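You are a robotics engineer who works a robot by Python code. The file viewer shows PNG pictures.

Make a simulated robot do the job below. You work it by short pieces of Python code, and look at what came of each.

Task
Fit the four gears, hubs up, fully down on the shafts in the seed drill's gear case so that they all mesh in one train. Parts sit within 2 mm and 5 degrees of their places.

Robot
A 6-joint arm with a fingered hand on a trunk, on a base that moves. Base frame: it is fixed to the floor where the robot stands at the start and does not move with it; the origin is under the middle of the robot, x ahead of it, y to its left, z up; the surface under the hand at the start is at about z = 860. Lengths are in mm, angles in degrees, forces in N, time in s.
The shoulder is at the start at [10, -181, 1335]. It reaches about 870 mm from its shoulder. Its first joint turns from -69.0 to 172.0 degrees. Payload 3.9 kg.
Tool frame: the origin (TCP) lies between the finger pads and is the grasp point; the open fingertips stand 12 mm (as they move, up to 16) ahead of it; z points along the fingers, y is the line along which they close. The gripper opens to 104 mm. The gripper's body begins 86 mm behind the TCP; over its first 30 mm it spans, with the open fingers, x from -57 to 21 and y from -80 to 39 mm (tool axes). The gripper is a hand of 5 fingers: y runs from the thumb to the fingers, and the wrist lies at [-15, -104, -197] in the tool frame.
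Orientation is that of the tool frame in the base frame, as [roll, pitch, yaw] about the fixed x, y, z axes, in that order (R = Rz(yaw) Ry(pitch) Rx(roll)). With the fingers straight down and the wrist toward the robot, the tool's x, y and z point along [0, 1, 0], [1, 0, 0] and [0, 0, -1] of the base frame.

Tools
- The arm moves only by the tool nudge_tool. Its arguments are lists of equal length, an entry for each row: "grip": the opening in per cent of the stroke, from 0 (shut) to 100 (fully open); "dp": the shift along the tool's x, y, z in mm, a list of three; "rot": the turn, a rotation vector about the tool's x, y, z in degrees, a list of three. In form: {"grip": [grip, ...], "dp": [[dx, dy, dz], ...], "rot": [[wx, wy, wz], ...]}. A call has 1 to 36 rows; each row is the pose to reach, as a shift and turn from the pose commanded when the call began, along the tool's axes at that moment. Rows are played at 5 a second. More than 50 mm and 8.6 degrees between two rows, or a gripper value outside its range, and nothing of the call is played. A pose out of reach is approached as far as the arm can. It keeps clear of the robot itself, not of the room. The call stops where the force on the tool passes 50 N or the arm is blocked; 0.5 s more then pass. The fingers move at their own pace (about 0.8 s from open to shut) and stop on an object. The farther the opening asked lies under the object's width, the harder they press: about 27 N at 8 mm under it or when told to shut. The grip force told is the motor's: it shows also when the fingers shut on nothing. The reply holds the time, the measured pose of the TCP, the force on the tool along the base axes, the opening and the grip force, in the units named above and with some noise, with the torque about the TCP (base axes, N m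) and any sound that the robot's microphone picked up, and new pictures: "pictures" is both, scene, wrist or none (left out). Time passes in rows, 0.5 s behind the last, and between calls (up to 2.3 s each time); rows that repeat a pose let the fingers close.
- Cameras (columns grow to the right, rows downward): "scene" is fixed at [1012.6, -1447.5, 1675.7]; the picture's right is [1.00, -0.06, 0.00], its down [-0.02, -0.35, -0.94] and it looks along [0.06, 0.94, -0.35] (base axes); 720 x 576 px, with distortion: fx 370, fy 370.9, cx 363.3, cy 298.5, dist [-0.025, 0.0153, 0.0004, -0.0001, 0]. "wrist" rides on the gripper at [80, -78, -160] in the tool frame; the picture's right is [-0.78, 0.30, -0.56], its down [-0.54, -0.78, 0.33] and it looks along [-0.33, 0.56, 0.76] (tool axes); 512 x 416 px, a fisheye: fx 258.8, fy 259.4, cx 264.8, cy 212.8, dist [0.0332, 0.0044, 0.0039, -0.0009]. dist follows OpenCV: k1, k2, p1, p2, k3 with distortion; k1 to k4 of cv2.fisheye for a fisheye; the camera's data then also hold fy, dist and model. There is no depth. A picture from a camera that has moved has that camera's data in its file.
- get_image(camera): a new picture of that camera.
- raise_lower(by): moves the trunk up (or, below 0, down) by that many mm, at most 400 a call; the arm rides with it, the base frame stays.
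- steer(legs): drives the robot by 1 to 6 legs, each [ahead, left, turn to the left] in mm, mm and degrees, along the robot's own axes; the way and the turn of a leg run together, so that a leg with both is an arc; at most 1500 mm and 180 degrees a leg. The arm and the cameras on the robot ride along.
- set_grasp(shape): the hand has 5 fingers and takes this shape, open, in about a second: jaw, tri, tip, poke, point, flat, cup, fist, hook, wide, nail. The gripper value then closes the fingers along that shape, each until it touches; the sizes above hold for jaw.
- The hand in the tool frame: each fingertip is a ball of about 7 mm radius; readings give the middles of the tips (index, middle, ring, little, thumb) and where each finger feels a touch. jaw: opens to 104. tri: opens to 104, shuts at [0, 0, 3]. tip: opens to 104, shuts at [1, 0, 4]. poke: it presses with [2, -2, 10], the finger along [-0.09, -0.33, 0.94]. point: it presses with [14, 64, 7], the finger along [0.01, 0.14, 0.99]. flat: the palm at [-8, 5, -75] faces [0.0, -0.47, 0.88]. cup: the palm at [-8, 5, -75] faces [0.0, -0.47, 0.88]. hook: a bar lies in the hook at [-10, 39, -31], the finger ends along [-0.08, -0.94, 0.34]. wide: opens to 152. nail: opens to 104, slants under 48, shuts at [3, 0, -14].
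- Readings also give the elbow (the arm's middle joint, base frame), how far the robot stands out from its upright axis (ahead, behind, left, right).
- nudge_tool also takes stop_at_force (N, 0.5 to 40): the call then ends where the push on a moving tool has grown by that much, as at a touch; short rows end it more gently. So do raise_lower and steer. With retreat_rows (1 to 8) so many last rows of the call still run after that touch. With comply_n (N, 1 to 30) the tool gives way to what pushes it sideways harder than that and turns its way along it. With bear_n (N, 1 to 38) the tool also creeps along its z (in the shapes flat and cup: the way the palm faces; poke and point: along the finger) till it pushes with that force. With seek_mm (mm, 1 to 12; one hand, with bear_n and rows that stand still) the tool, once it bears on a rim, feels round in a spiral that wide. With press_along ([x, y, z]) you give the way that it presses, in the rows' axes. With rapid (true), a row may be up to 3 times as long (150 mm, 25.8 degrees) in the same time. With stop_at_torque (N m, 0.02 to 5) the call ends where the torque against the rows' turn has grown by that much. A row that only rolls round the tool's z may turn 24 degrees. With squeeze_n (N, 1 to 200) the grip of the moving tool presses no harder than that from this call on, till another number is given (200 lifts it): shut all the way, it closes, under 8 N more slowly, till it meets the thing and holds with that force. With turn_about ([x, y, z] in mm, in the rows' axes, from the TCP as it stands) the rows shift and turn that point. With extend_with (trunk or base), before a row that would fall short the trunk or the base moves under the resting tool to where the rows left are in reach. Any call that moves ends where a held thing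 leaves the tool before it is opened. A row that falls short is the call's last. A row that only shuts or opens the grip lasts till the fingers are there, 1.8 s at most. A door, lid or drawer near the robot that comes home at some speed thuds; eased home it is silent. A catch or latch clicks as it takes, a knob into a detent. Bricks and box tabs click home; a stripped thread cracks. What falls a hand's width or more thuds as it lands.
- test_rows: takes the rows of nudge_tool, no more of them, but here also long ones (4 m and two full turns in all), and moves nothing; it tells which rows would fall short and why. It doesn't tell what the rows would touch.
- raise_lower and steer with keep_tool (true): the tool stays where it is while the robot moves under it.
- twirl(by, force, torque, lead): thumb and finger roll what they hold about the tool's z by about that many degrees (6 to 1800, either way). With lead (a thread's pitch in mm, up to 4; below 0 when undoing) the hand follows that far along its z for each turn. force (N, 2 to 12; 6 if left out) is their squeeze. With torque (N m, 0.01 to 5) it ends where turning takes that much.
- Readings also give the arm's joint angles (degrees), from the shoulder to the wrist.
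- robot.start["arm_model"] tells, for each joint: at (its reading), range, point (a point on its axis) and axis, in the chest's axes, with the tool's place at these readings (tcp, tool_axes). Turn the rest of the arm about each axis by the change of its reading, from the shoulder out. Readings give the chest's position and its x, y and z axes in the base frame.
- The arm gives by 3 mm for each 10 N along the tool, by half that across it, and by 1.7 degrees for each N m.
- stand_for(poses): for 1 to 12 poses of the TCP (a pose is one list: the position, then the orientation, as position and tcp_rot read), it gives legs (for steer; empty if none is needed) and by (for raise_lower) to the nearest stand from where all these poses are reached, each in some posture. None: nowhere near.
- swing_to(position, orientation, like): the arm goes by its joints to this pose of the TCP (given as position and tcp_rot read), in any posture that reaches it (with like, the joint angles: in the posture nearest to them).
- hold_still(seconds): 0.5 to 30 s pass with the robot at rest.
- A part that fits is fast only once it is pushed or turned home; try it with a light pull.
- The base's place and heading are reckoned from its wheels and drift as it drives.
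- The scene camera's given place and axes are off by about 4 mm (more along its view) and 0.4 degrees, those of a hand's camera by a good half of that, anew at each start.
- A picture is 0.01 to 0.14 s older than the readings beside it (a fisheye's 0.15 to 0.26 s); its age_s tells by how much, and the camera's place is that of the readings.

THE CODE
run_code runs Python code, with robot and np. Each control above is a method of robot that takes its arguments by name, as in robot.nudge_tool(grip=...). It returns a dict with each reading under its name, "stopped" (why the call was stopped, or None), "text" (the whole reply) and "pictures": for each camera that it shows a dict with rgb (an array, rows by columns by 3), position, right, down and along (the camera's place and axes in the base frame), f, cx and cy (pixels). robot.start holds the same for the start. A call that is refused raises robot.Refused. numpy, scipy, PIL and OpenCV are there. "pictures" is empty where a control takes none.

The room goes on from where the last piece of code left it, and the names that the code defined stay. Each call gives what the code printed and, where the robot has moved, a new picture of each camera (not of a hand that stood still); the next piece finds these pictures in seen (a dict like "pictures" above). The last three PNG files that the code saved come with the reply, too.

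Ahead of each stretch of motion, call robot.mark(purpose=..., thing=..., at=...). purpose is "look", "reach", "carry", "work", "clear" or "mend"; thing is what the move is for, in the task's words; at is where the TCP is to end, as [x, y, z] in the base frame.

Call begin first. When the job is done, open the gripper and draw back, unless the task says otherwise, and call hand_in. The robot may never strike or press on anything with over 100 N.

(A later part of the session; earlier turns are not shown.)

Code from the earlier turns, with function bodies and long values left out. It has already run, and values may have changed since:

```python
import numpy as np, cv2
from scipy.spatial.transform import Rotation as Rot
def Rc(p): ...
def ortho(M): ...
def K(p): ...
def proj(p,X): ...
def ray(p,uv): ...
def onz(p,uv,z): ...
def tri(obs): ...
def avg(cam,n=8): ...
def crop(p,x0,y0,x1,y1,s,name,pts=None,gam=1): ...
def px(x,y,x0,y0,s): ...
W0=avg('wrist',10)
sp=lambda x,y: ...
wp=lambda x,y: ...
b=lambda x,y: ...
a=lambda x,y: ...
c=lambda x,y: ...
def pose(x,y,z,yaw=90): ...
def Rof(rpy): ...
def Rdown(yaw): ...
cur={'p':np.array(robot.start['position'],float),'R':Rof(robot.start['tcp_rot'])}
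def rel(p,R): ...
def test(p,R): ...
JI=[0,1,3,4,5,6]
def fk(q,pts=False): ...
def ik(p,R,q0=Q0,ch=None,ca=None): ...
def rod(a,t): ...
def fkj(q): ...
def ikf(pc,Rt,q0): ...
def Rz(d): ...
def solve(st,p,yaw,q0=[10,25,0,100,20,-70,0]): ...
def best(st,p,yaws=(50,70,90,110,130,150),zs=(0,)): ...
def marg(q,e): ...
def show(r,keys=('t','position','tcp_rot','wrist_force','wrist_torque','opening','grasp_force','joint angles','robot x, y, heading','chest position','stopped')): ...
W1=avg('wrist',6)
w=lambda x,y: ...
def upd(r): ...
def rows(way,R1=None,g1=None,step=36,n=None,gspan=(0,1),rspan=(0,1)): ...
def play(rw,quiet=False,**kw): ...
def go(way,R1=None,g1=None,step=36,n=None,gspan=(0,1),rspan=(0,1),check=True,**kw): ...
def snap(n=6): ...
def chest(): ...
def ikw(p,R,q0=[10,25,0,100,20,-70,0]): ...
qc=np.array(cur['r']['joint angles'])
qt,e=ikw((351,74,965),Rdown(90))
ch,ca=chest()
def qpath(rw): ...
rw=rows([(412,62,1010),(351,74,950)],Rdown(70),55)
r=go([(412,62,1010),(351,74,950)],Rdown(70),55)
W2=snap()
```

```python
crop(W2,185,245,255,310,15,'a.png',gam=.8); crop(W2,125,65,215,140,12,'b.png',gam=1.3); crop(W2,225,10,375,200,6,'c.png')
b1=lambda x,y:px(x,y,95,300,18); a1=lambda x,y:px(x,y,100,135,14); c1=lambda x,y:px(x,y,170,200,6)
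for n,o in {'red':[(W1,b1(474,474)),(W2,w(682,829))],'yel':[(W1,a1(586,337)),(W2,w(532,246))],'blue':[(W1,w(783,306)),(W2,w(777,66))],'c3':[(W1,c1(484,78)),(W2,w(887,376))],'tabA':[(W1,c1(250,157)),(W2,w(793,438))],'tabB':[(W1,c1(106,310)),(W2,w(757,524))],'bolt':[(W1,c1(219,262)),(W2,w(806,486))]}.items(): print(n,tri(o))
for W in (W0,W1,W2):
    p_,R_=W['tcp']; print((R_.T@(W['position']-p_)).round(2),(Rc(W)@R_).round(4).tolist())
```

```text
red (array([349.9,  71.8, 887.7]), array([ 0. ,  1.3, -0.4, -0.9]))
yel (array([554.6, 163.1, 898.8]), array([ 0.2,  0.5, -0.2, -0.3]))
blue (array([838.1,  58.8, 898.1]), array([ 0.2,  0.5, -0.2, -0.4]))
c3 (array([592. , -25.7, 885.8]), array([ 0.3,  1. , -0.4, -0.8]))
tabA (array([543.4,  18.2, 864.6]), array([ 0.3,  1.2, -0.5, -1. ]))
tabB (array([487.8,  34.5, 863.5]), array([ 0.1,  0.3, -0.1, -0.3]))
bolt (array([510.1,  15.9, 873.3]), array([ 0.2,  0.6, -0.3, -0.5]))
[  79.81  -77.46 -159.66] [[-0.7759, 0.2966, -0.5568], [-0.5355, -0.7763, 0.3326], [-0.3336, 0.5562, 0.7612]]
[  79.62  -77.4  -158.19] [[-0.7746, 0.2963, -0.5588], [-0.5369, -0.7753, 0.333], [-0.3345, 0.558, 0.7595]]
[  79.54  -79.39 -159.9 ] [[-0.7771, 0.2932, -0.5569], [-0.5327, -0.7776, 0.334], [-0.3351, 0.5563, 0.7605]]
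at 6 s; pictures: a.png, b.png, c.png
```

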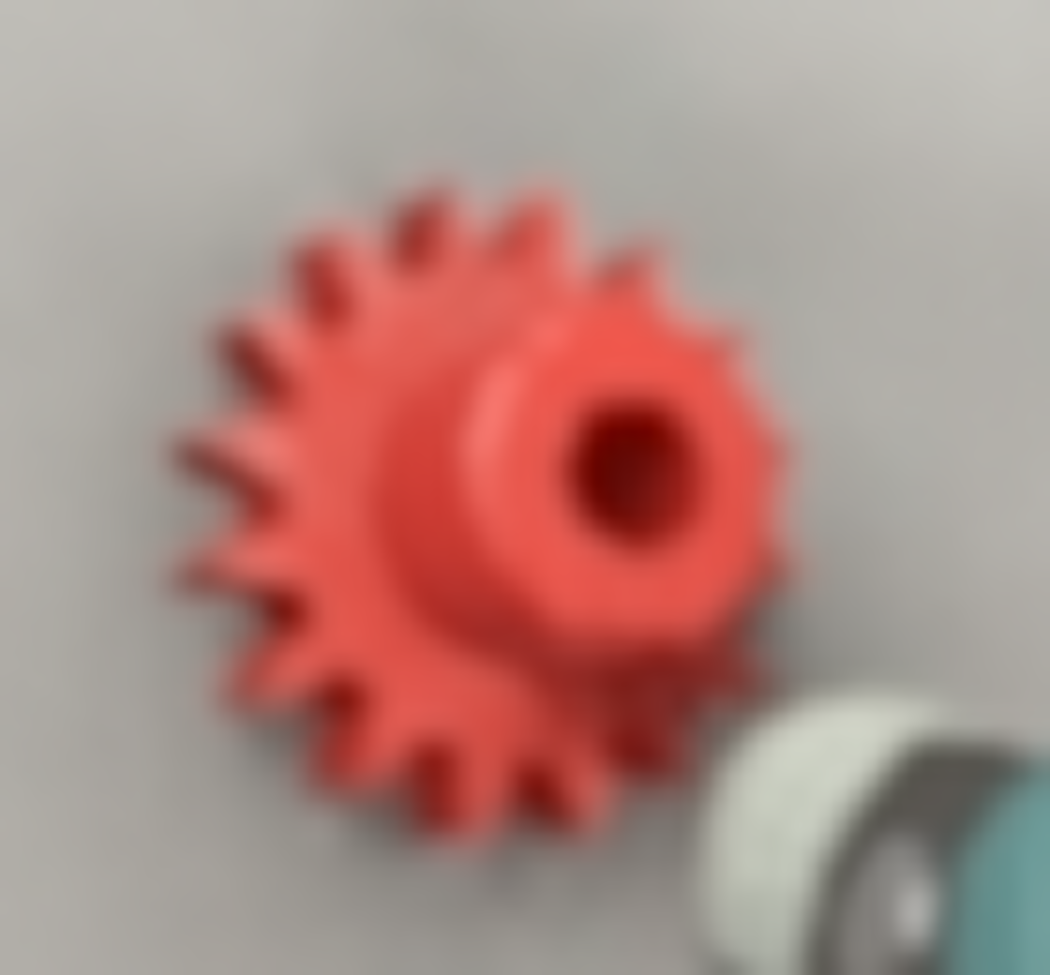

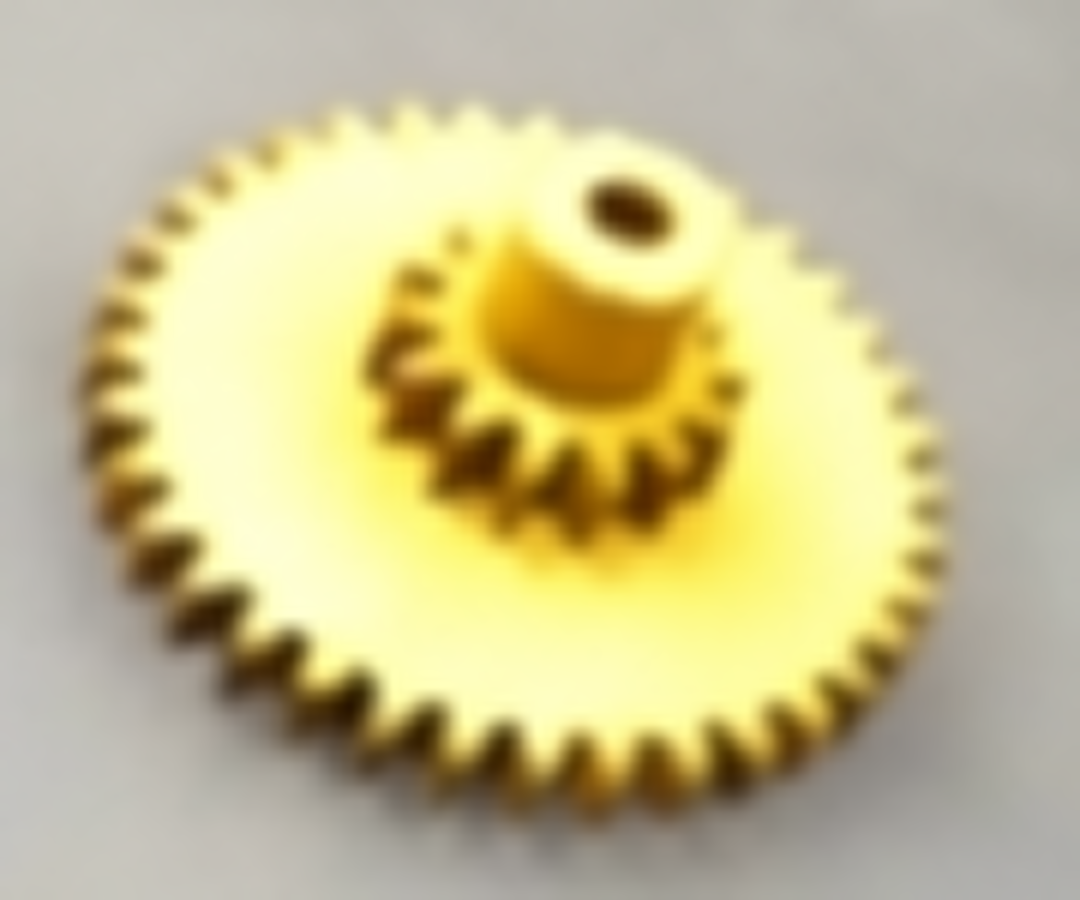

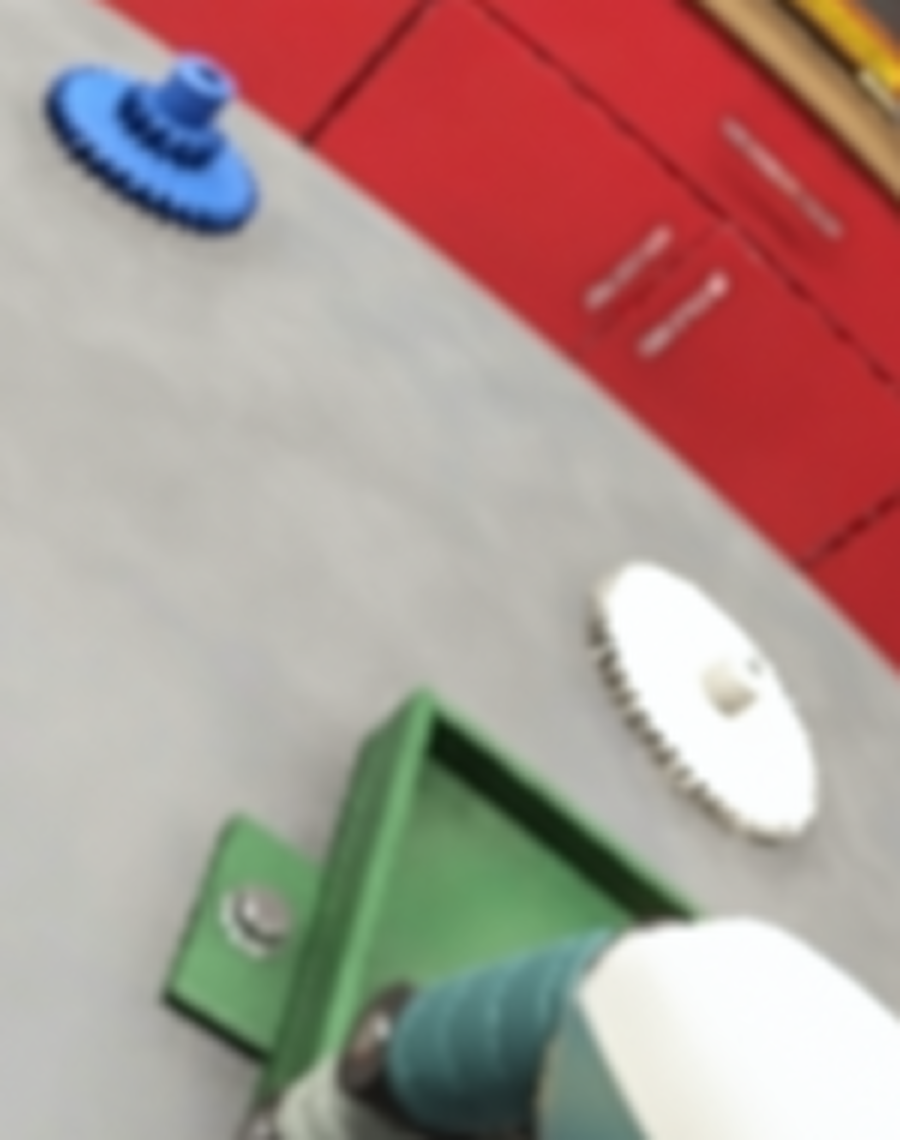

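```python
gi=robot.get_image(camera='wrist'); print({k:v for k,v in gi.items() if k not in('pictures','rgb')})
def circ(x,y,z,r,n=48):
    t=np.arange(n)*2*np.pi/n; return np.c_[x+r*np.cos(t),y+r*np.sin(t),np.full(n,z)]
a2=lambda x,y:px(x,y,185,245,15); b2=lambda x,y:px(x,y,125,65,12); c2=lambda x,y:px(x,y,225,10,6)
X=onz(W2,a2(635,473),886.5)[0]; print(X)
pts=np.r_[circ(X[0],X[1],886.5,5),circ(X[0],X[1],886.5,11),circ(X[0],X[1],870.5,11),circ(X[0],X[1],870.5,22.5),circ(X[0],X[1],860.5,22.5)]
crop(W2,185,245,255,310,15,'a.png',pts=proj(W2,pts),gam=.8)
X=onz(W2,b2(630,212),898.5)[0]; print(X)
pts=np.r_[circ(X[0],X[1],898.5,5),circ(X[0],X[1],898.5,11),circ(X[0],X[1],882.5,11),circ(X[0],X[1],882.5,20),circ(X[0],X[1],870.5,52.5,120),circ(X[0],X[1],860.5,52.5,120)]
crop(W2,125,65,215,140,12,'b.png',pts=proj(W2,pts),gam=1.3)
ft=np.array(cur['r']['fingertips'])[[0,1,4]]
pp=[]
for f_ in ft:
    C=cur['p']+cur['R']@f_; d=C-W2['position']; d/=np.linalg.norm(d); e1=np.cross(d,[0,0,1]); e1/=np.linalg.norm(e1); e2=np.cross(d,e1)
    pp+= [C+7*(e1*np.cos(t)+e2*np.sin(t)) for t in np.arange(24)*np.pi/12]
crop(W2,220,190,320,330,8,'c.png',pts=proj(W2,pp))
```

```text
{'stopped': None, 'text': 'taken', 'taken': ''}
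[349.2643834   70.87717615 886.5       ]
[553.58243594 162.34894961 898.5       ]
at 6 s; pictures: a.png, b.png, c.png
```

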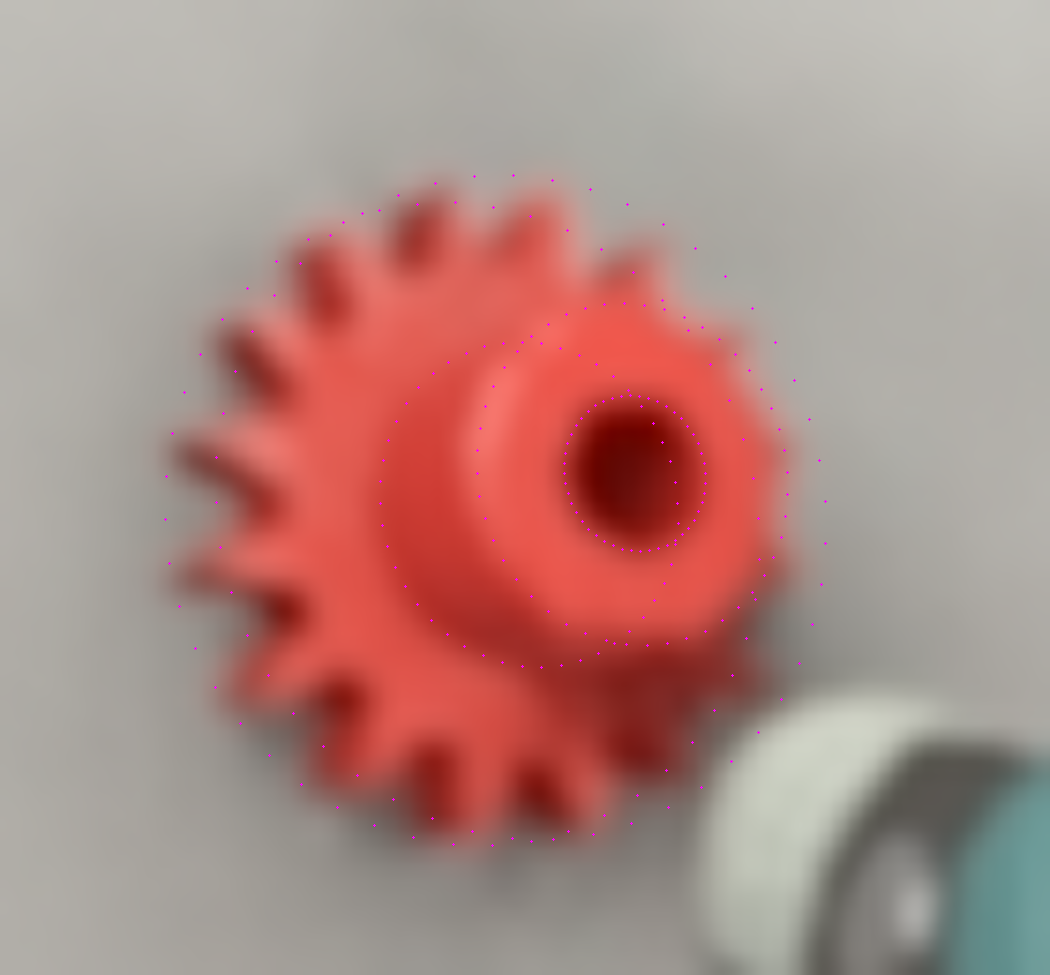

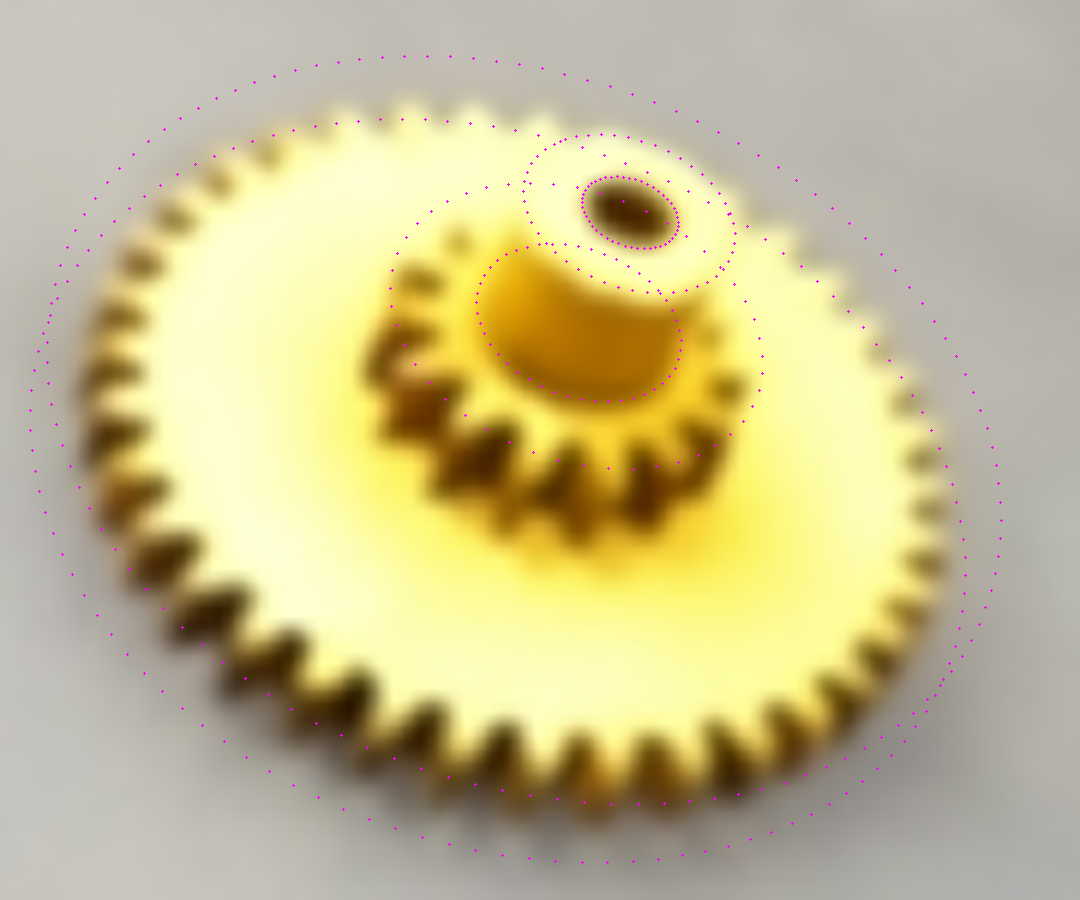

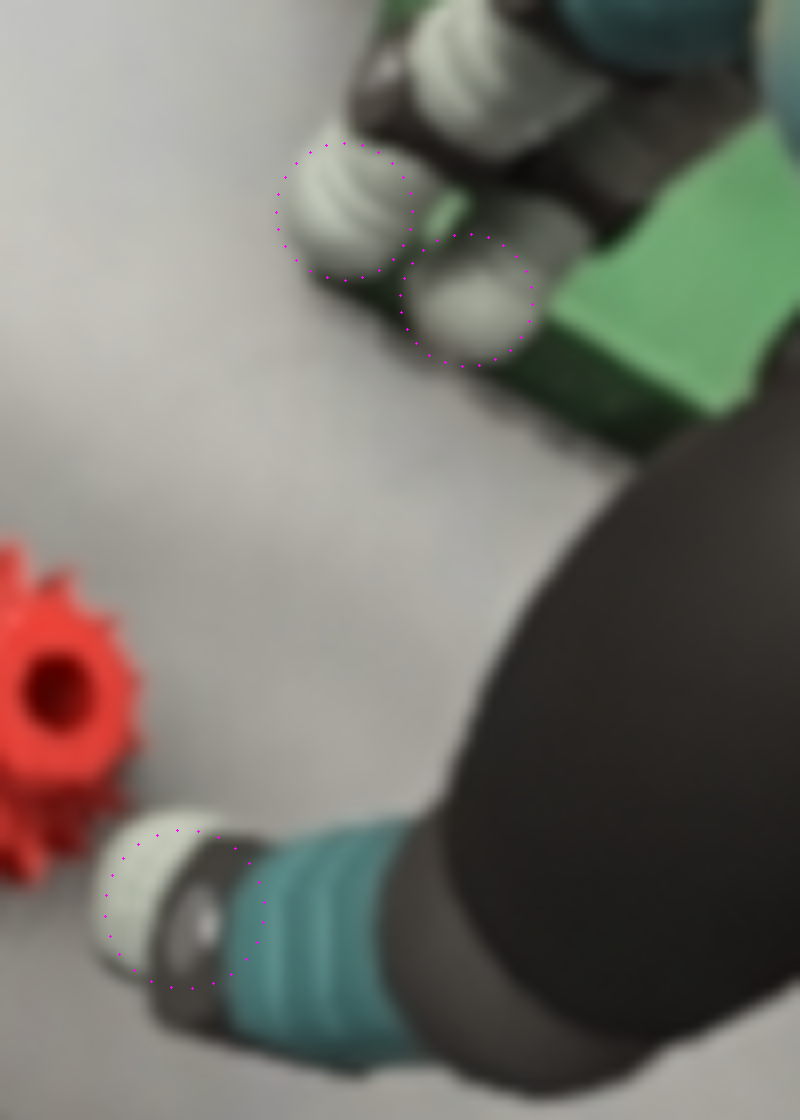

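```python
MP=np.array([79.9,-77.9,-159.8]); MR=ortho(np.mean([Rc(W)@W['tcp'][1] for W in (W0,W1,W2)],0))
def camtcp(W):
    R=ortho(Rc(W)).T@MR; return W['position']-R@MP,R
def sync(W):
    cur['p'],cur['R']=camtcp(W); W['tcp2']=camtcp(W)
    print('cam tcp',cur['p'].round(1),Rot.from_matrix(cur['R']).as_euler('xyz',degrees=True).round(2))
sync(W2)
RED=np.array([349.6,71.2,886.7]); R70=Rdown(70)
tgt=np.r_[RED[:2],883.5]-R70[:,1]*1
robot.mark(purpose='reach',thing='red gear',at=tgt.tolist())
r=go([tgt+[0,0,25],tgt],R70,36,step=22); print(r['fingertips'])
W3=snap(); sync(W3); crop(W3,200,190,320,320,8,'a.png')
```

```text
cam tcp [352.2  74.8 949.7] [-179.92    0.05   70.06]
t: 7.6 | position: [350.1, 69.3, 883.5] | tcp_rot: [-179.9, 0.1, 70.2] | wrist_force: [0.0, -0.6, 0.1] | wrist_torque: [-0.02, 0.0, 0.04] | opening: 33.5 | grasp_force: 0.0 | joint angles: [-20.4, 28.1, 0.0, 120.4, 4.6, -66.4, 37.3] | robot x, y, heading: [-3.0, 426.9, 0.2] | chest position: [-31.2, 423.0, 1334.9] | stopped: None
[[8.0, 22.4, 2.7], [-9.4, 22.2, 2.6], [-24.7, -6.7, -56.7], [-36.5, -8.1, -62.0], [0.8, -16.4, 1.1]]
cam tcp [350.2  69.8 882.5] [-179.89    0.09   70.14]
at 8 s; pictures: scene, wrist, a.png
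```

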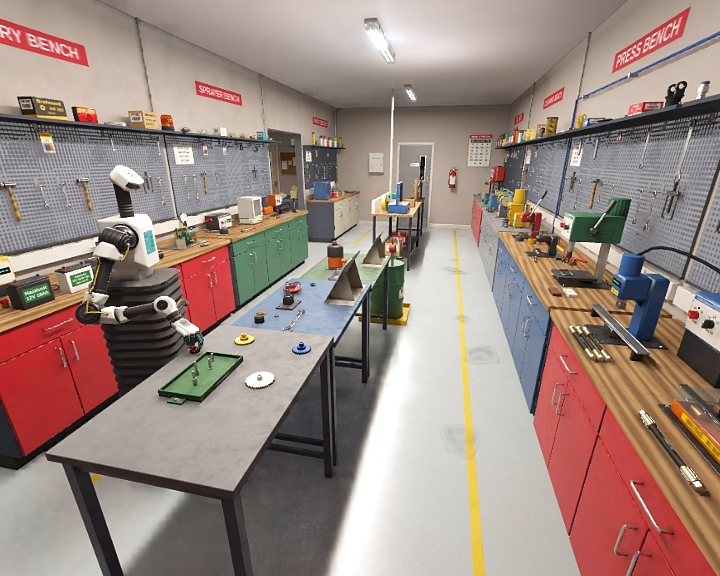

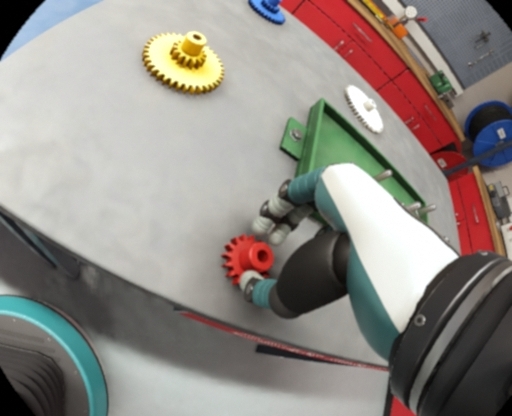

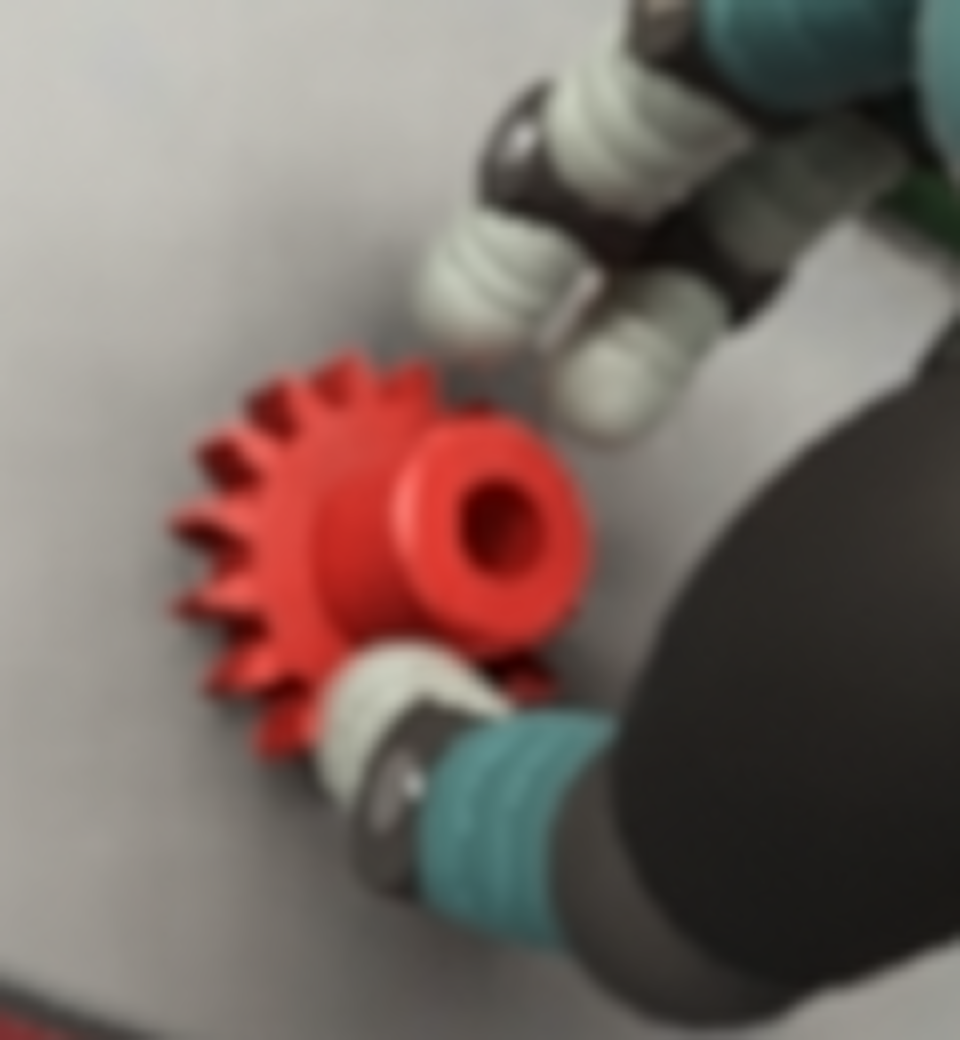

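```python
a3=lambda x,y:px(x,y,200,190,8)
print(tri([(W3,a3(502,526)),(W2,a2(635,473)),(W1,b1(474,474))]))
X=onz(W3,a3(502,526),886.5)[0]; print(X,cur['R'].T@(X-cur['p']))
pts=np.r_[circ(X[0],X[1],886.5,4.5),circ(X[0],X[1],886.5,11),circ(X[0],X[1],870.5,11),circ(X[0],X[1],870.5,21.5),circ(X[0],X[1],860.5,21.5)]
def balls(W,ft):
    pp=[]; p_,R_=camtcp(W)
    for f_ in ft:
        C=p_+R_@np.array(f_); d=C-W['position']; d/=np.linalg.norm(d); e1=np.cross(d,[0,0,1]); e1/=np.linalg.norm(e1); e2=np.cross(d,e1)
        pp+= [C+7*(e1*np.cos(t)+e2*np.sin(t)) for t in np.arange(24)*np.pi/12]
    return np.array(pp)
pts=np.r_[pts,balls(W3,np.array(r['fingertips'])[[0,1,4]])]
crop(W3,210,205,300,305,11,'a.png',pts=proj(W3,pts)); crop(W3,340,80,450,230,8,'b.png')
```

```text
(array([350.7,  73. , 891.4]), array([-0.1,  1.5,  0.3, -2.4, -0.4,  0.4]))
[353.31616113  69.81377753 886.5       ] [ 1.09805909  2.87122802 -4.03412357]
at 8 s; pictures: a.png, b.png
```

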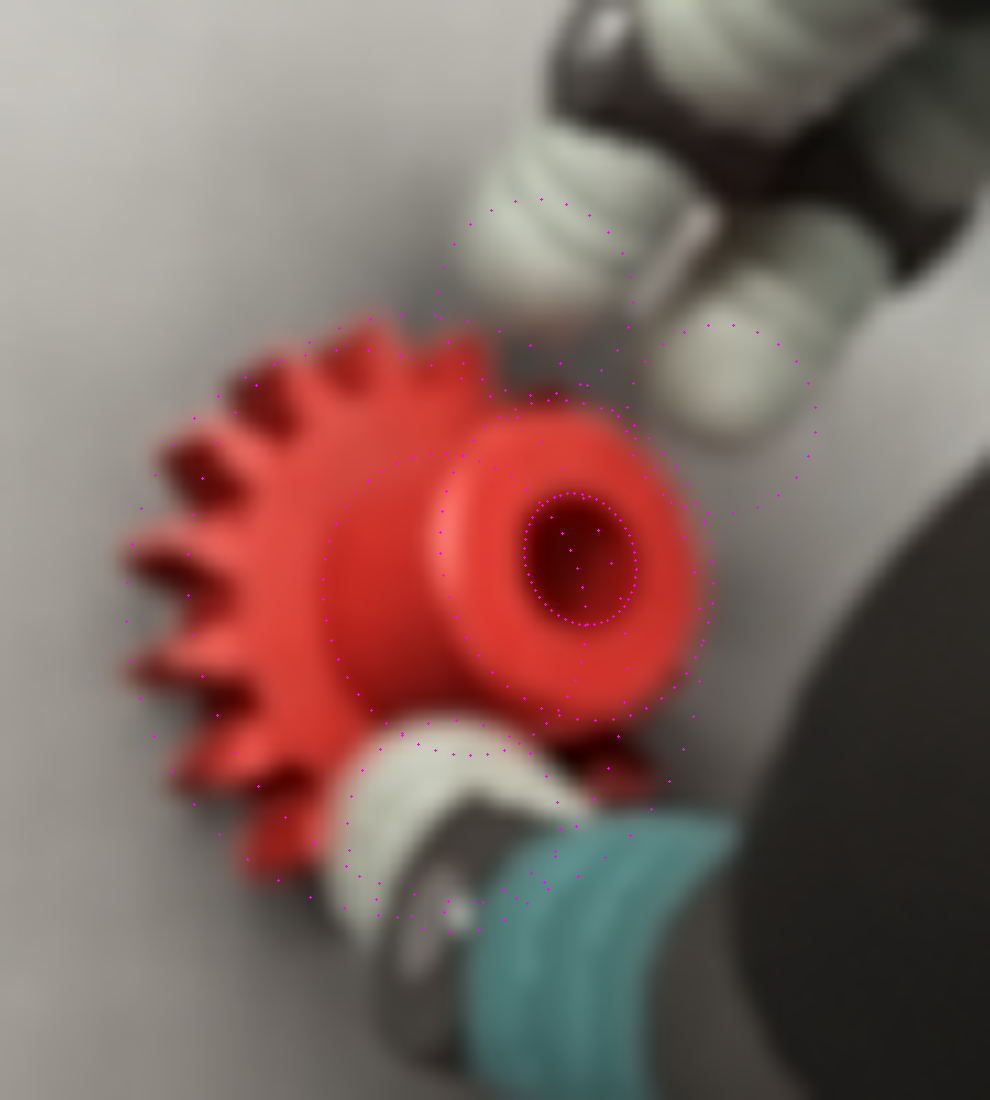

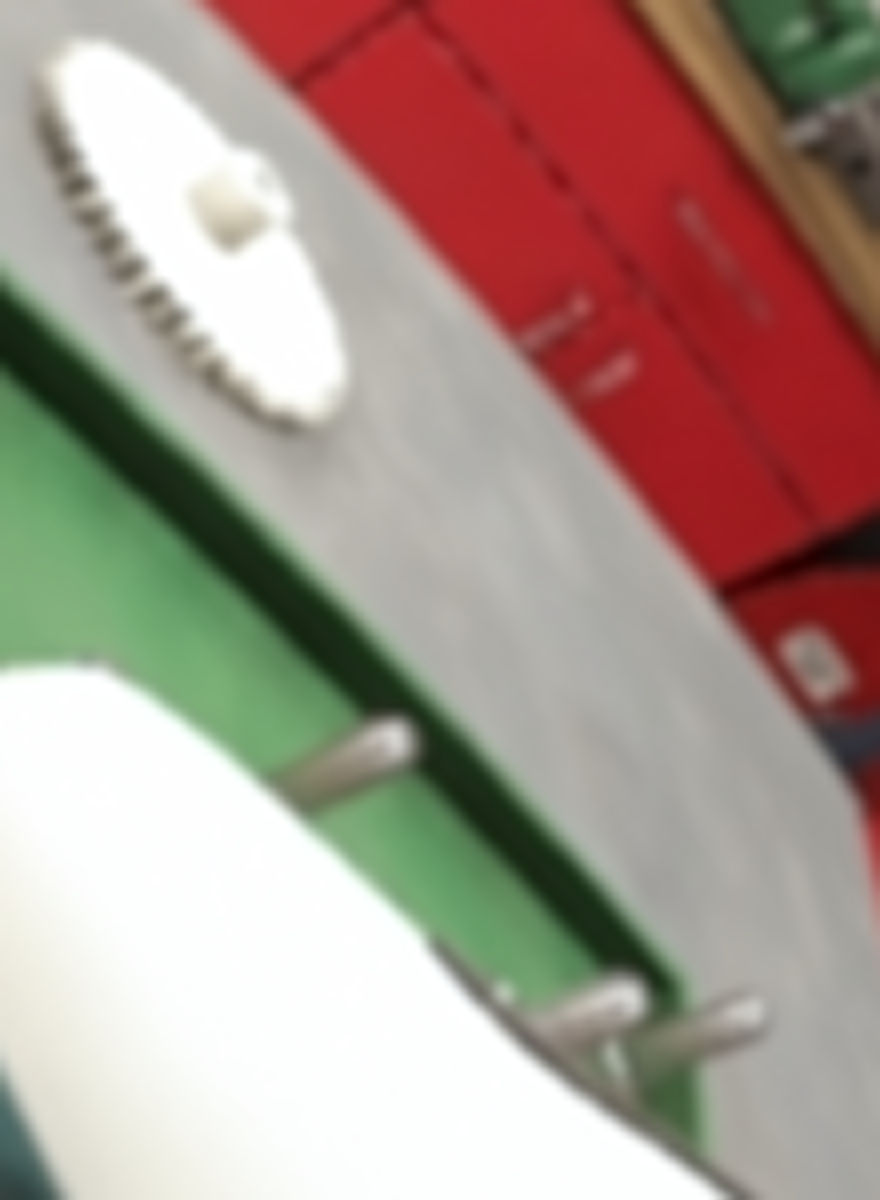

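```python
W3b=snap(); print(W3['age_s'],W3b['age_s'],W3['position'],W3b['position'],W3['sd'],W3b['sd']); sync(W3b)
crop(W3b,210,205,300,305,11,'a.png',pts=proj(W3b,pts))
print(r['text'])
```

```text
0.185 0.185 [ 304.5  171.5 1042.3] [ 304.5  171.5 1042.3] [0. 0. 0.] [0. 0. 0.]
cam tcp [350.2  69.8 882.5] [-179.89    0.09   70.14]
t: 7.6
position: [350.1, 69.3, 883.5]
tcp_rot: [-179.9, 0.1, 70.2]
wrist_force: [0.0, -0.6, 0.1]
wrist_torque: [-0.02, 0.0, 0.04]
opening: 33.5
grasp_force: 0.0
shape: tri
fingertips: [[8.0, 22.4, 2.7], [-9.4, 22.2, 2.6], [-24.7, -6.7, -56.7], [-36.5, -8.1, -62.0], [0.8, -16.4, 1.1]]
joint angles: [-20.4, 28.1, 0.0, 120.4, 4.6, -66.4, 37.3]
elbow: [-63.1, 90.6, 1050.2]
joints allow a turn about the tool's z of: [90.0, -130.0]
trunk travel left (down, up): [-437.0, 20.0]
robot x, y, heading: [-3.0, 426.9, 0.2]
stands out: [405.0, 284.0, 284.0, 425.0]
chest position: [-31.2, 423.0, 1334.9]
chest axes: [[1.0, 0.005, -0.0011], [-0.005, 1.0, 0.003], [0.0012, -0.003, 1.0]]
at 8 s; pictures: a.png
```

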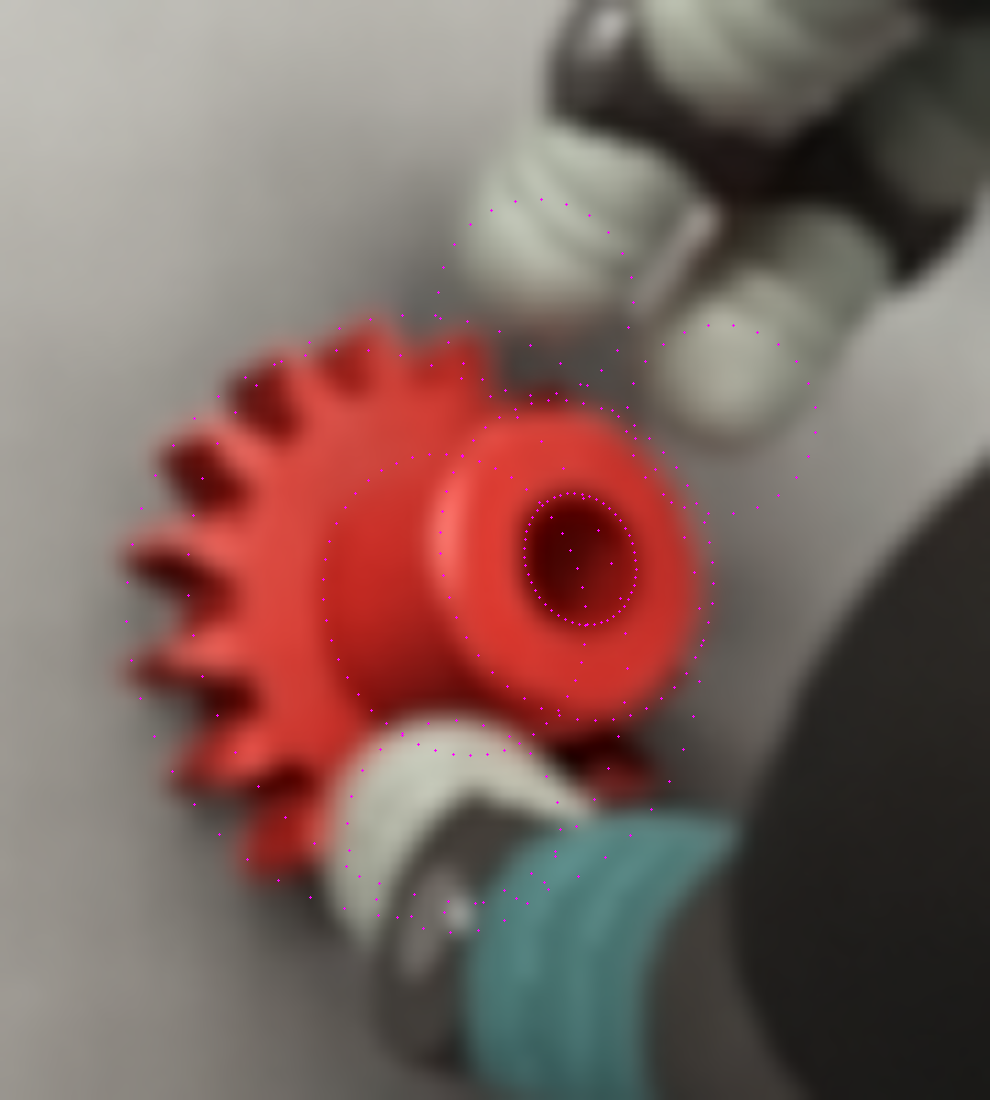

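```python
robot.mark(purpose='reach',thing='red gear',at=cur['p'].tolist())
r=play(dict(grip=[0],dp=[[0,0,0]],rot=[[0,0,0]]),squeeze_n=20); print(r['text'])
W4=snap(); sync(W4)
crop(W4,210,205,300,305,11,'a.png',pts=proj(W4,balls(W4,np.array(r['fingertips'])[[0,1,4]])))
```

```text
t: 9.0 | position: [350.0, 69.1, 883.8] | tcp_rot: [-179.9, 0.1, 70.2] | wrist_force: [-0.5, -0.2, 0.0] | wrist_torque: [0.01, -0.03, -0.01] | opening: 13.5 | grasp_force: 20.3 | joint angles: [-20.4, 28.1, 0.0, 120.4, 4.6, -66.4, 37.4] | robot x, y, heading: [-3.1, 426.9, 0.2] | chest position: [-31.2, 422.9, 1334.9] | stopped: None
t: 9.0
position: [350.0, 69.1, 883.8]
tcp_rot: [-179.9, 0.1, 70.2]
wrist_force: [-0.5, -0.2, 0.0]
mean force: [0.21, 0.04, -0.13]
wrist_torque: [0.01, -0.03, -0.01]
opening: 13.5
grasp_force: 20.3
shape: tri
fingertips: [[9.4, 12.5, 3.8], [-9.3, 12.5, 4.1], [-24.6, -7.0, -57.8], [-35.9, -7.3, -63.7], [-0.1, -13.9, 3.1]]
touch: [[5.8, 8.6, 4.5], [-7.0, 9.2, 3.7], -, -, [0.4, -9.4, 3.1]]
joint angles: [-20.4, 28.1, 0.0, 120.4, 4.6, -66.4, 37.4]
elbow: [-63.1, 90.6, 1050.2]
joints allow a turn about the tool's z of: [90.0, -130.0]
trunk travel left (down, up): [-437.0, 20.0]
robot x, y, heading: [-3.1, 426.9, 0.2]
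stands out: [397.0, 284.0, 284.0, 425.0]
chest position: [-31.2, 422.9, 1334.9]
chest axes: [[1.0, 0.005, -0.0011], [-0.005, 1.0, 0.003], [0.0011, -0.003, 1.0]]
cam tcp [350.1  69.6 882.7] [-179.91    0.11   70.09]
at 9 s; pictures: scene, wrist, a.png
```

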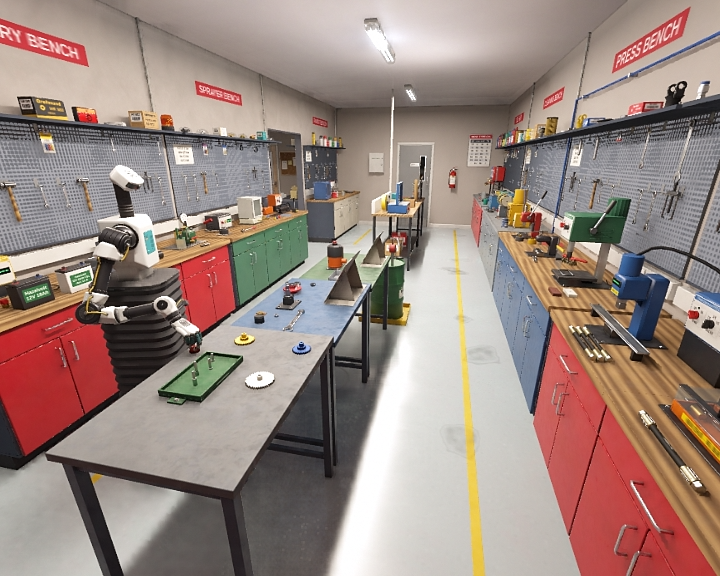

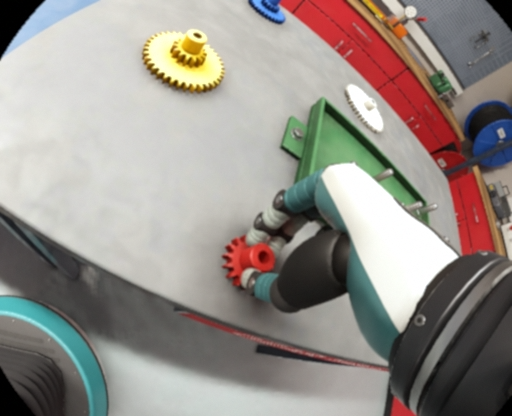

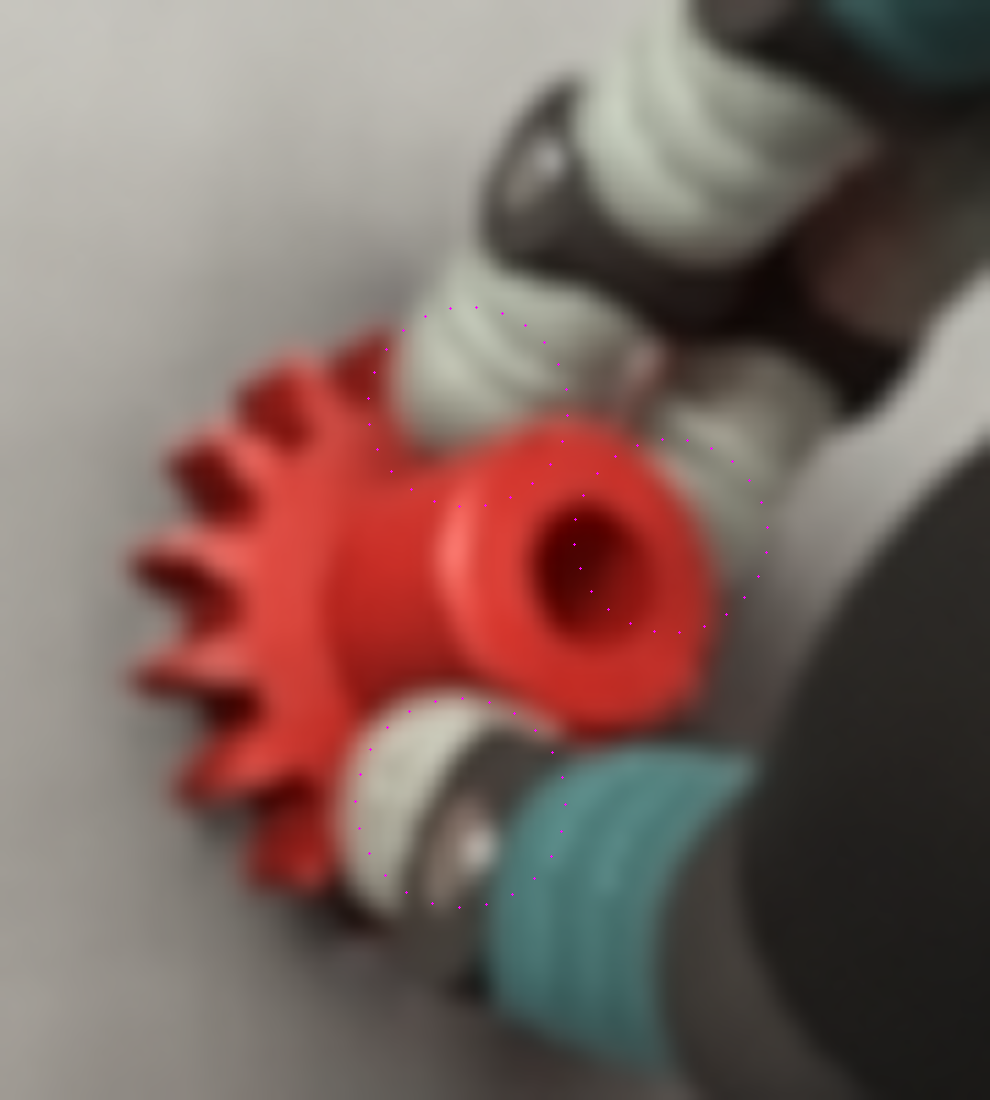

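```python
crop(W4,135,15,345,170,6,'a.png'); crop(W4,365,155,445,225,14,'b.png'); crop(W1,210,268,340,345,10,'c.png')
```

```text
at 9 s; pictures: a.png, b.png, c.png
```

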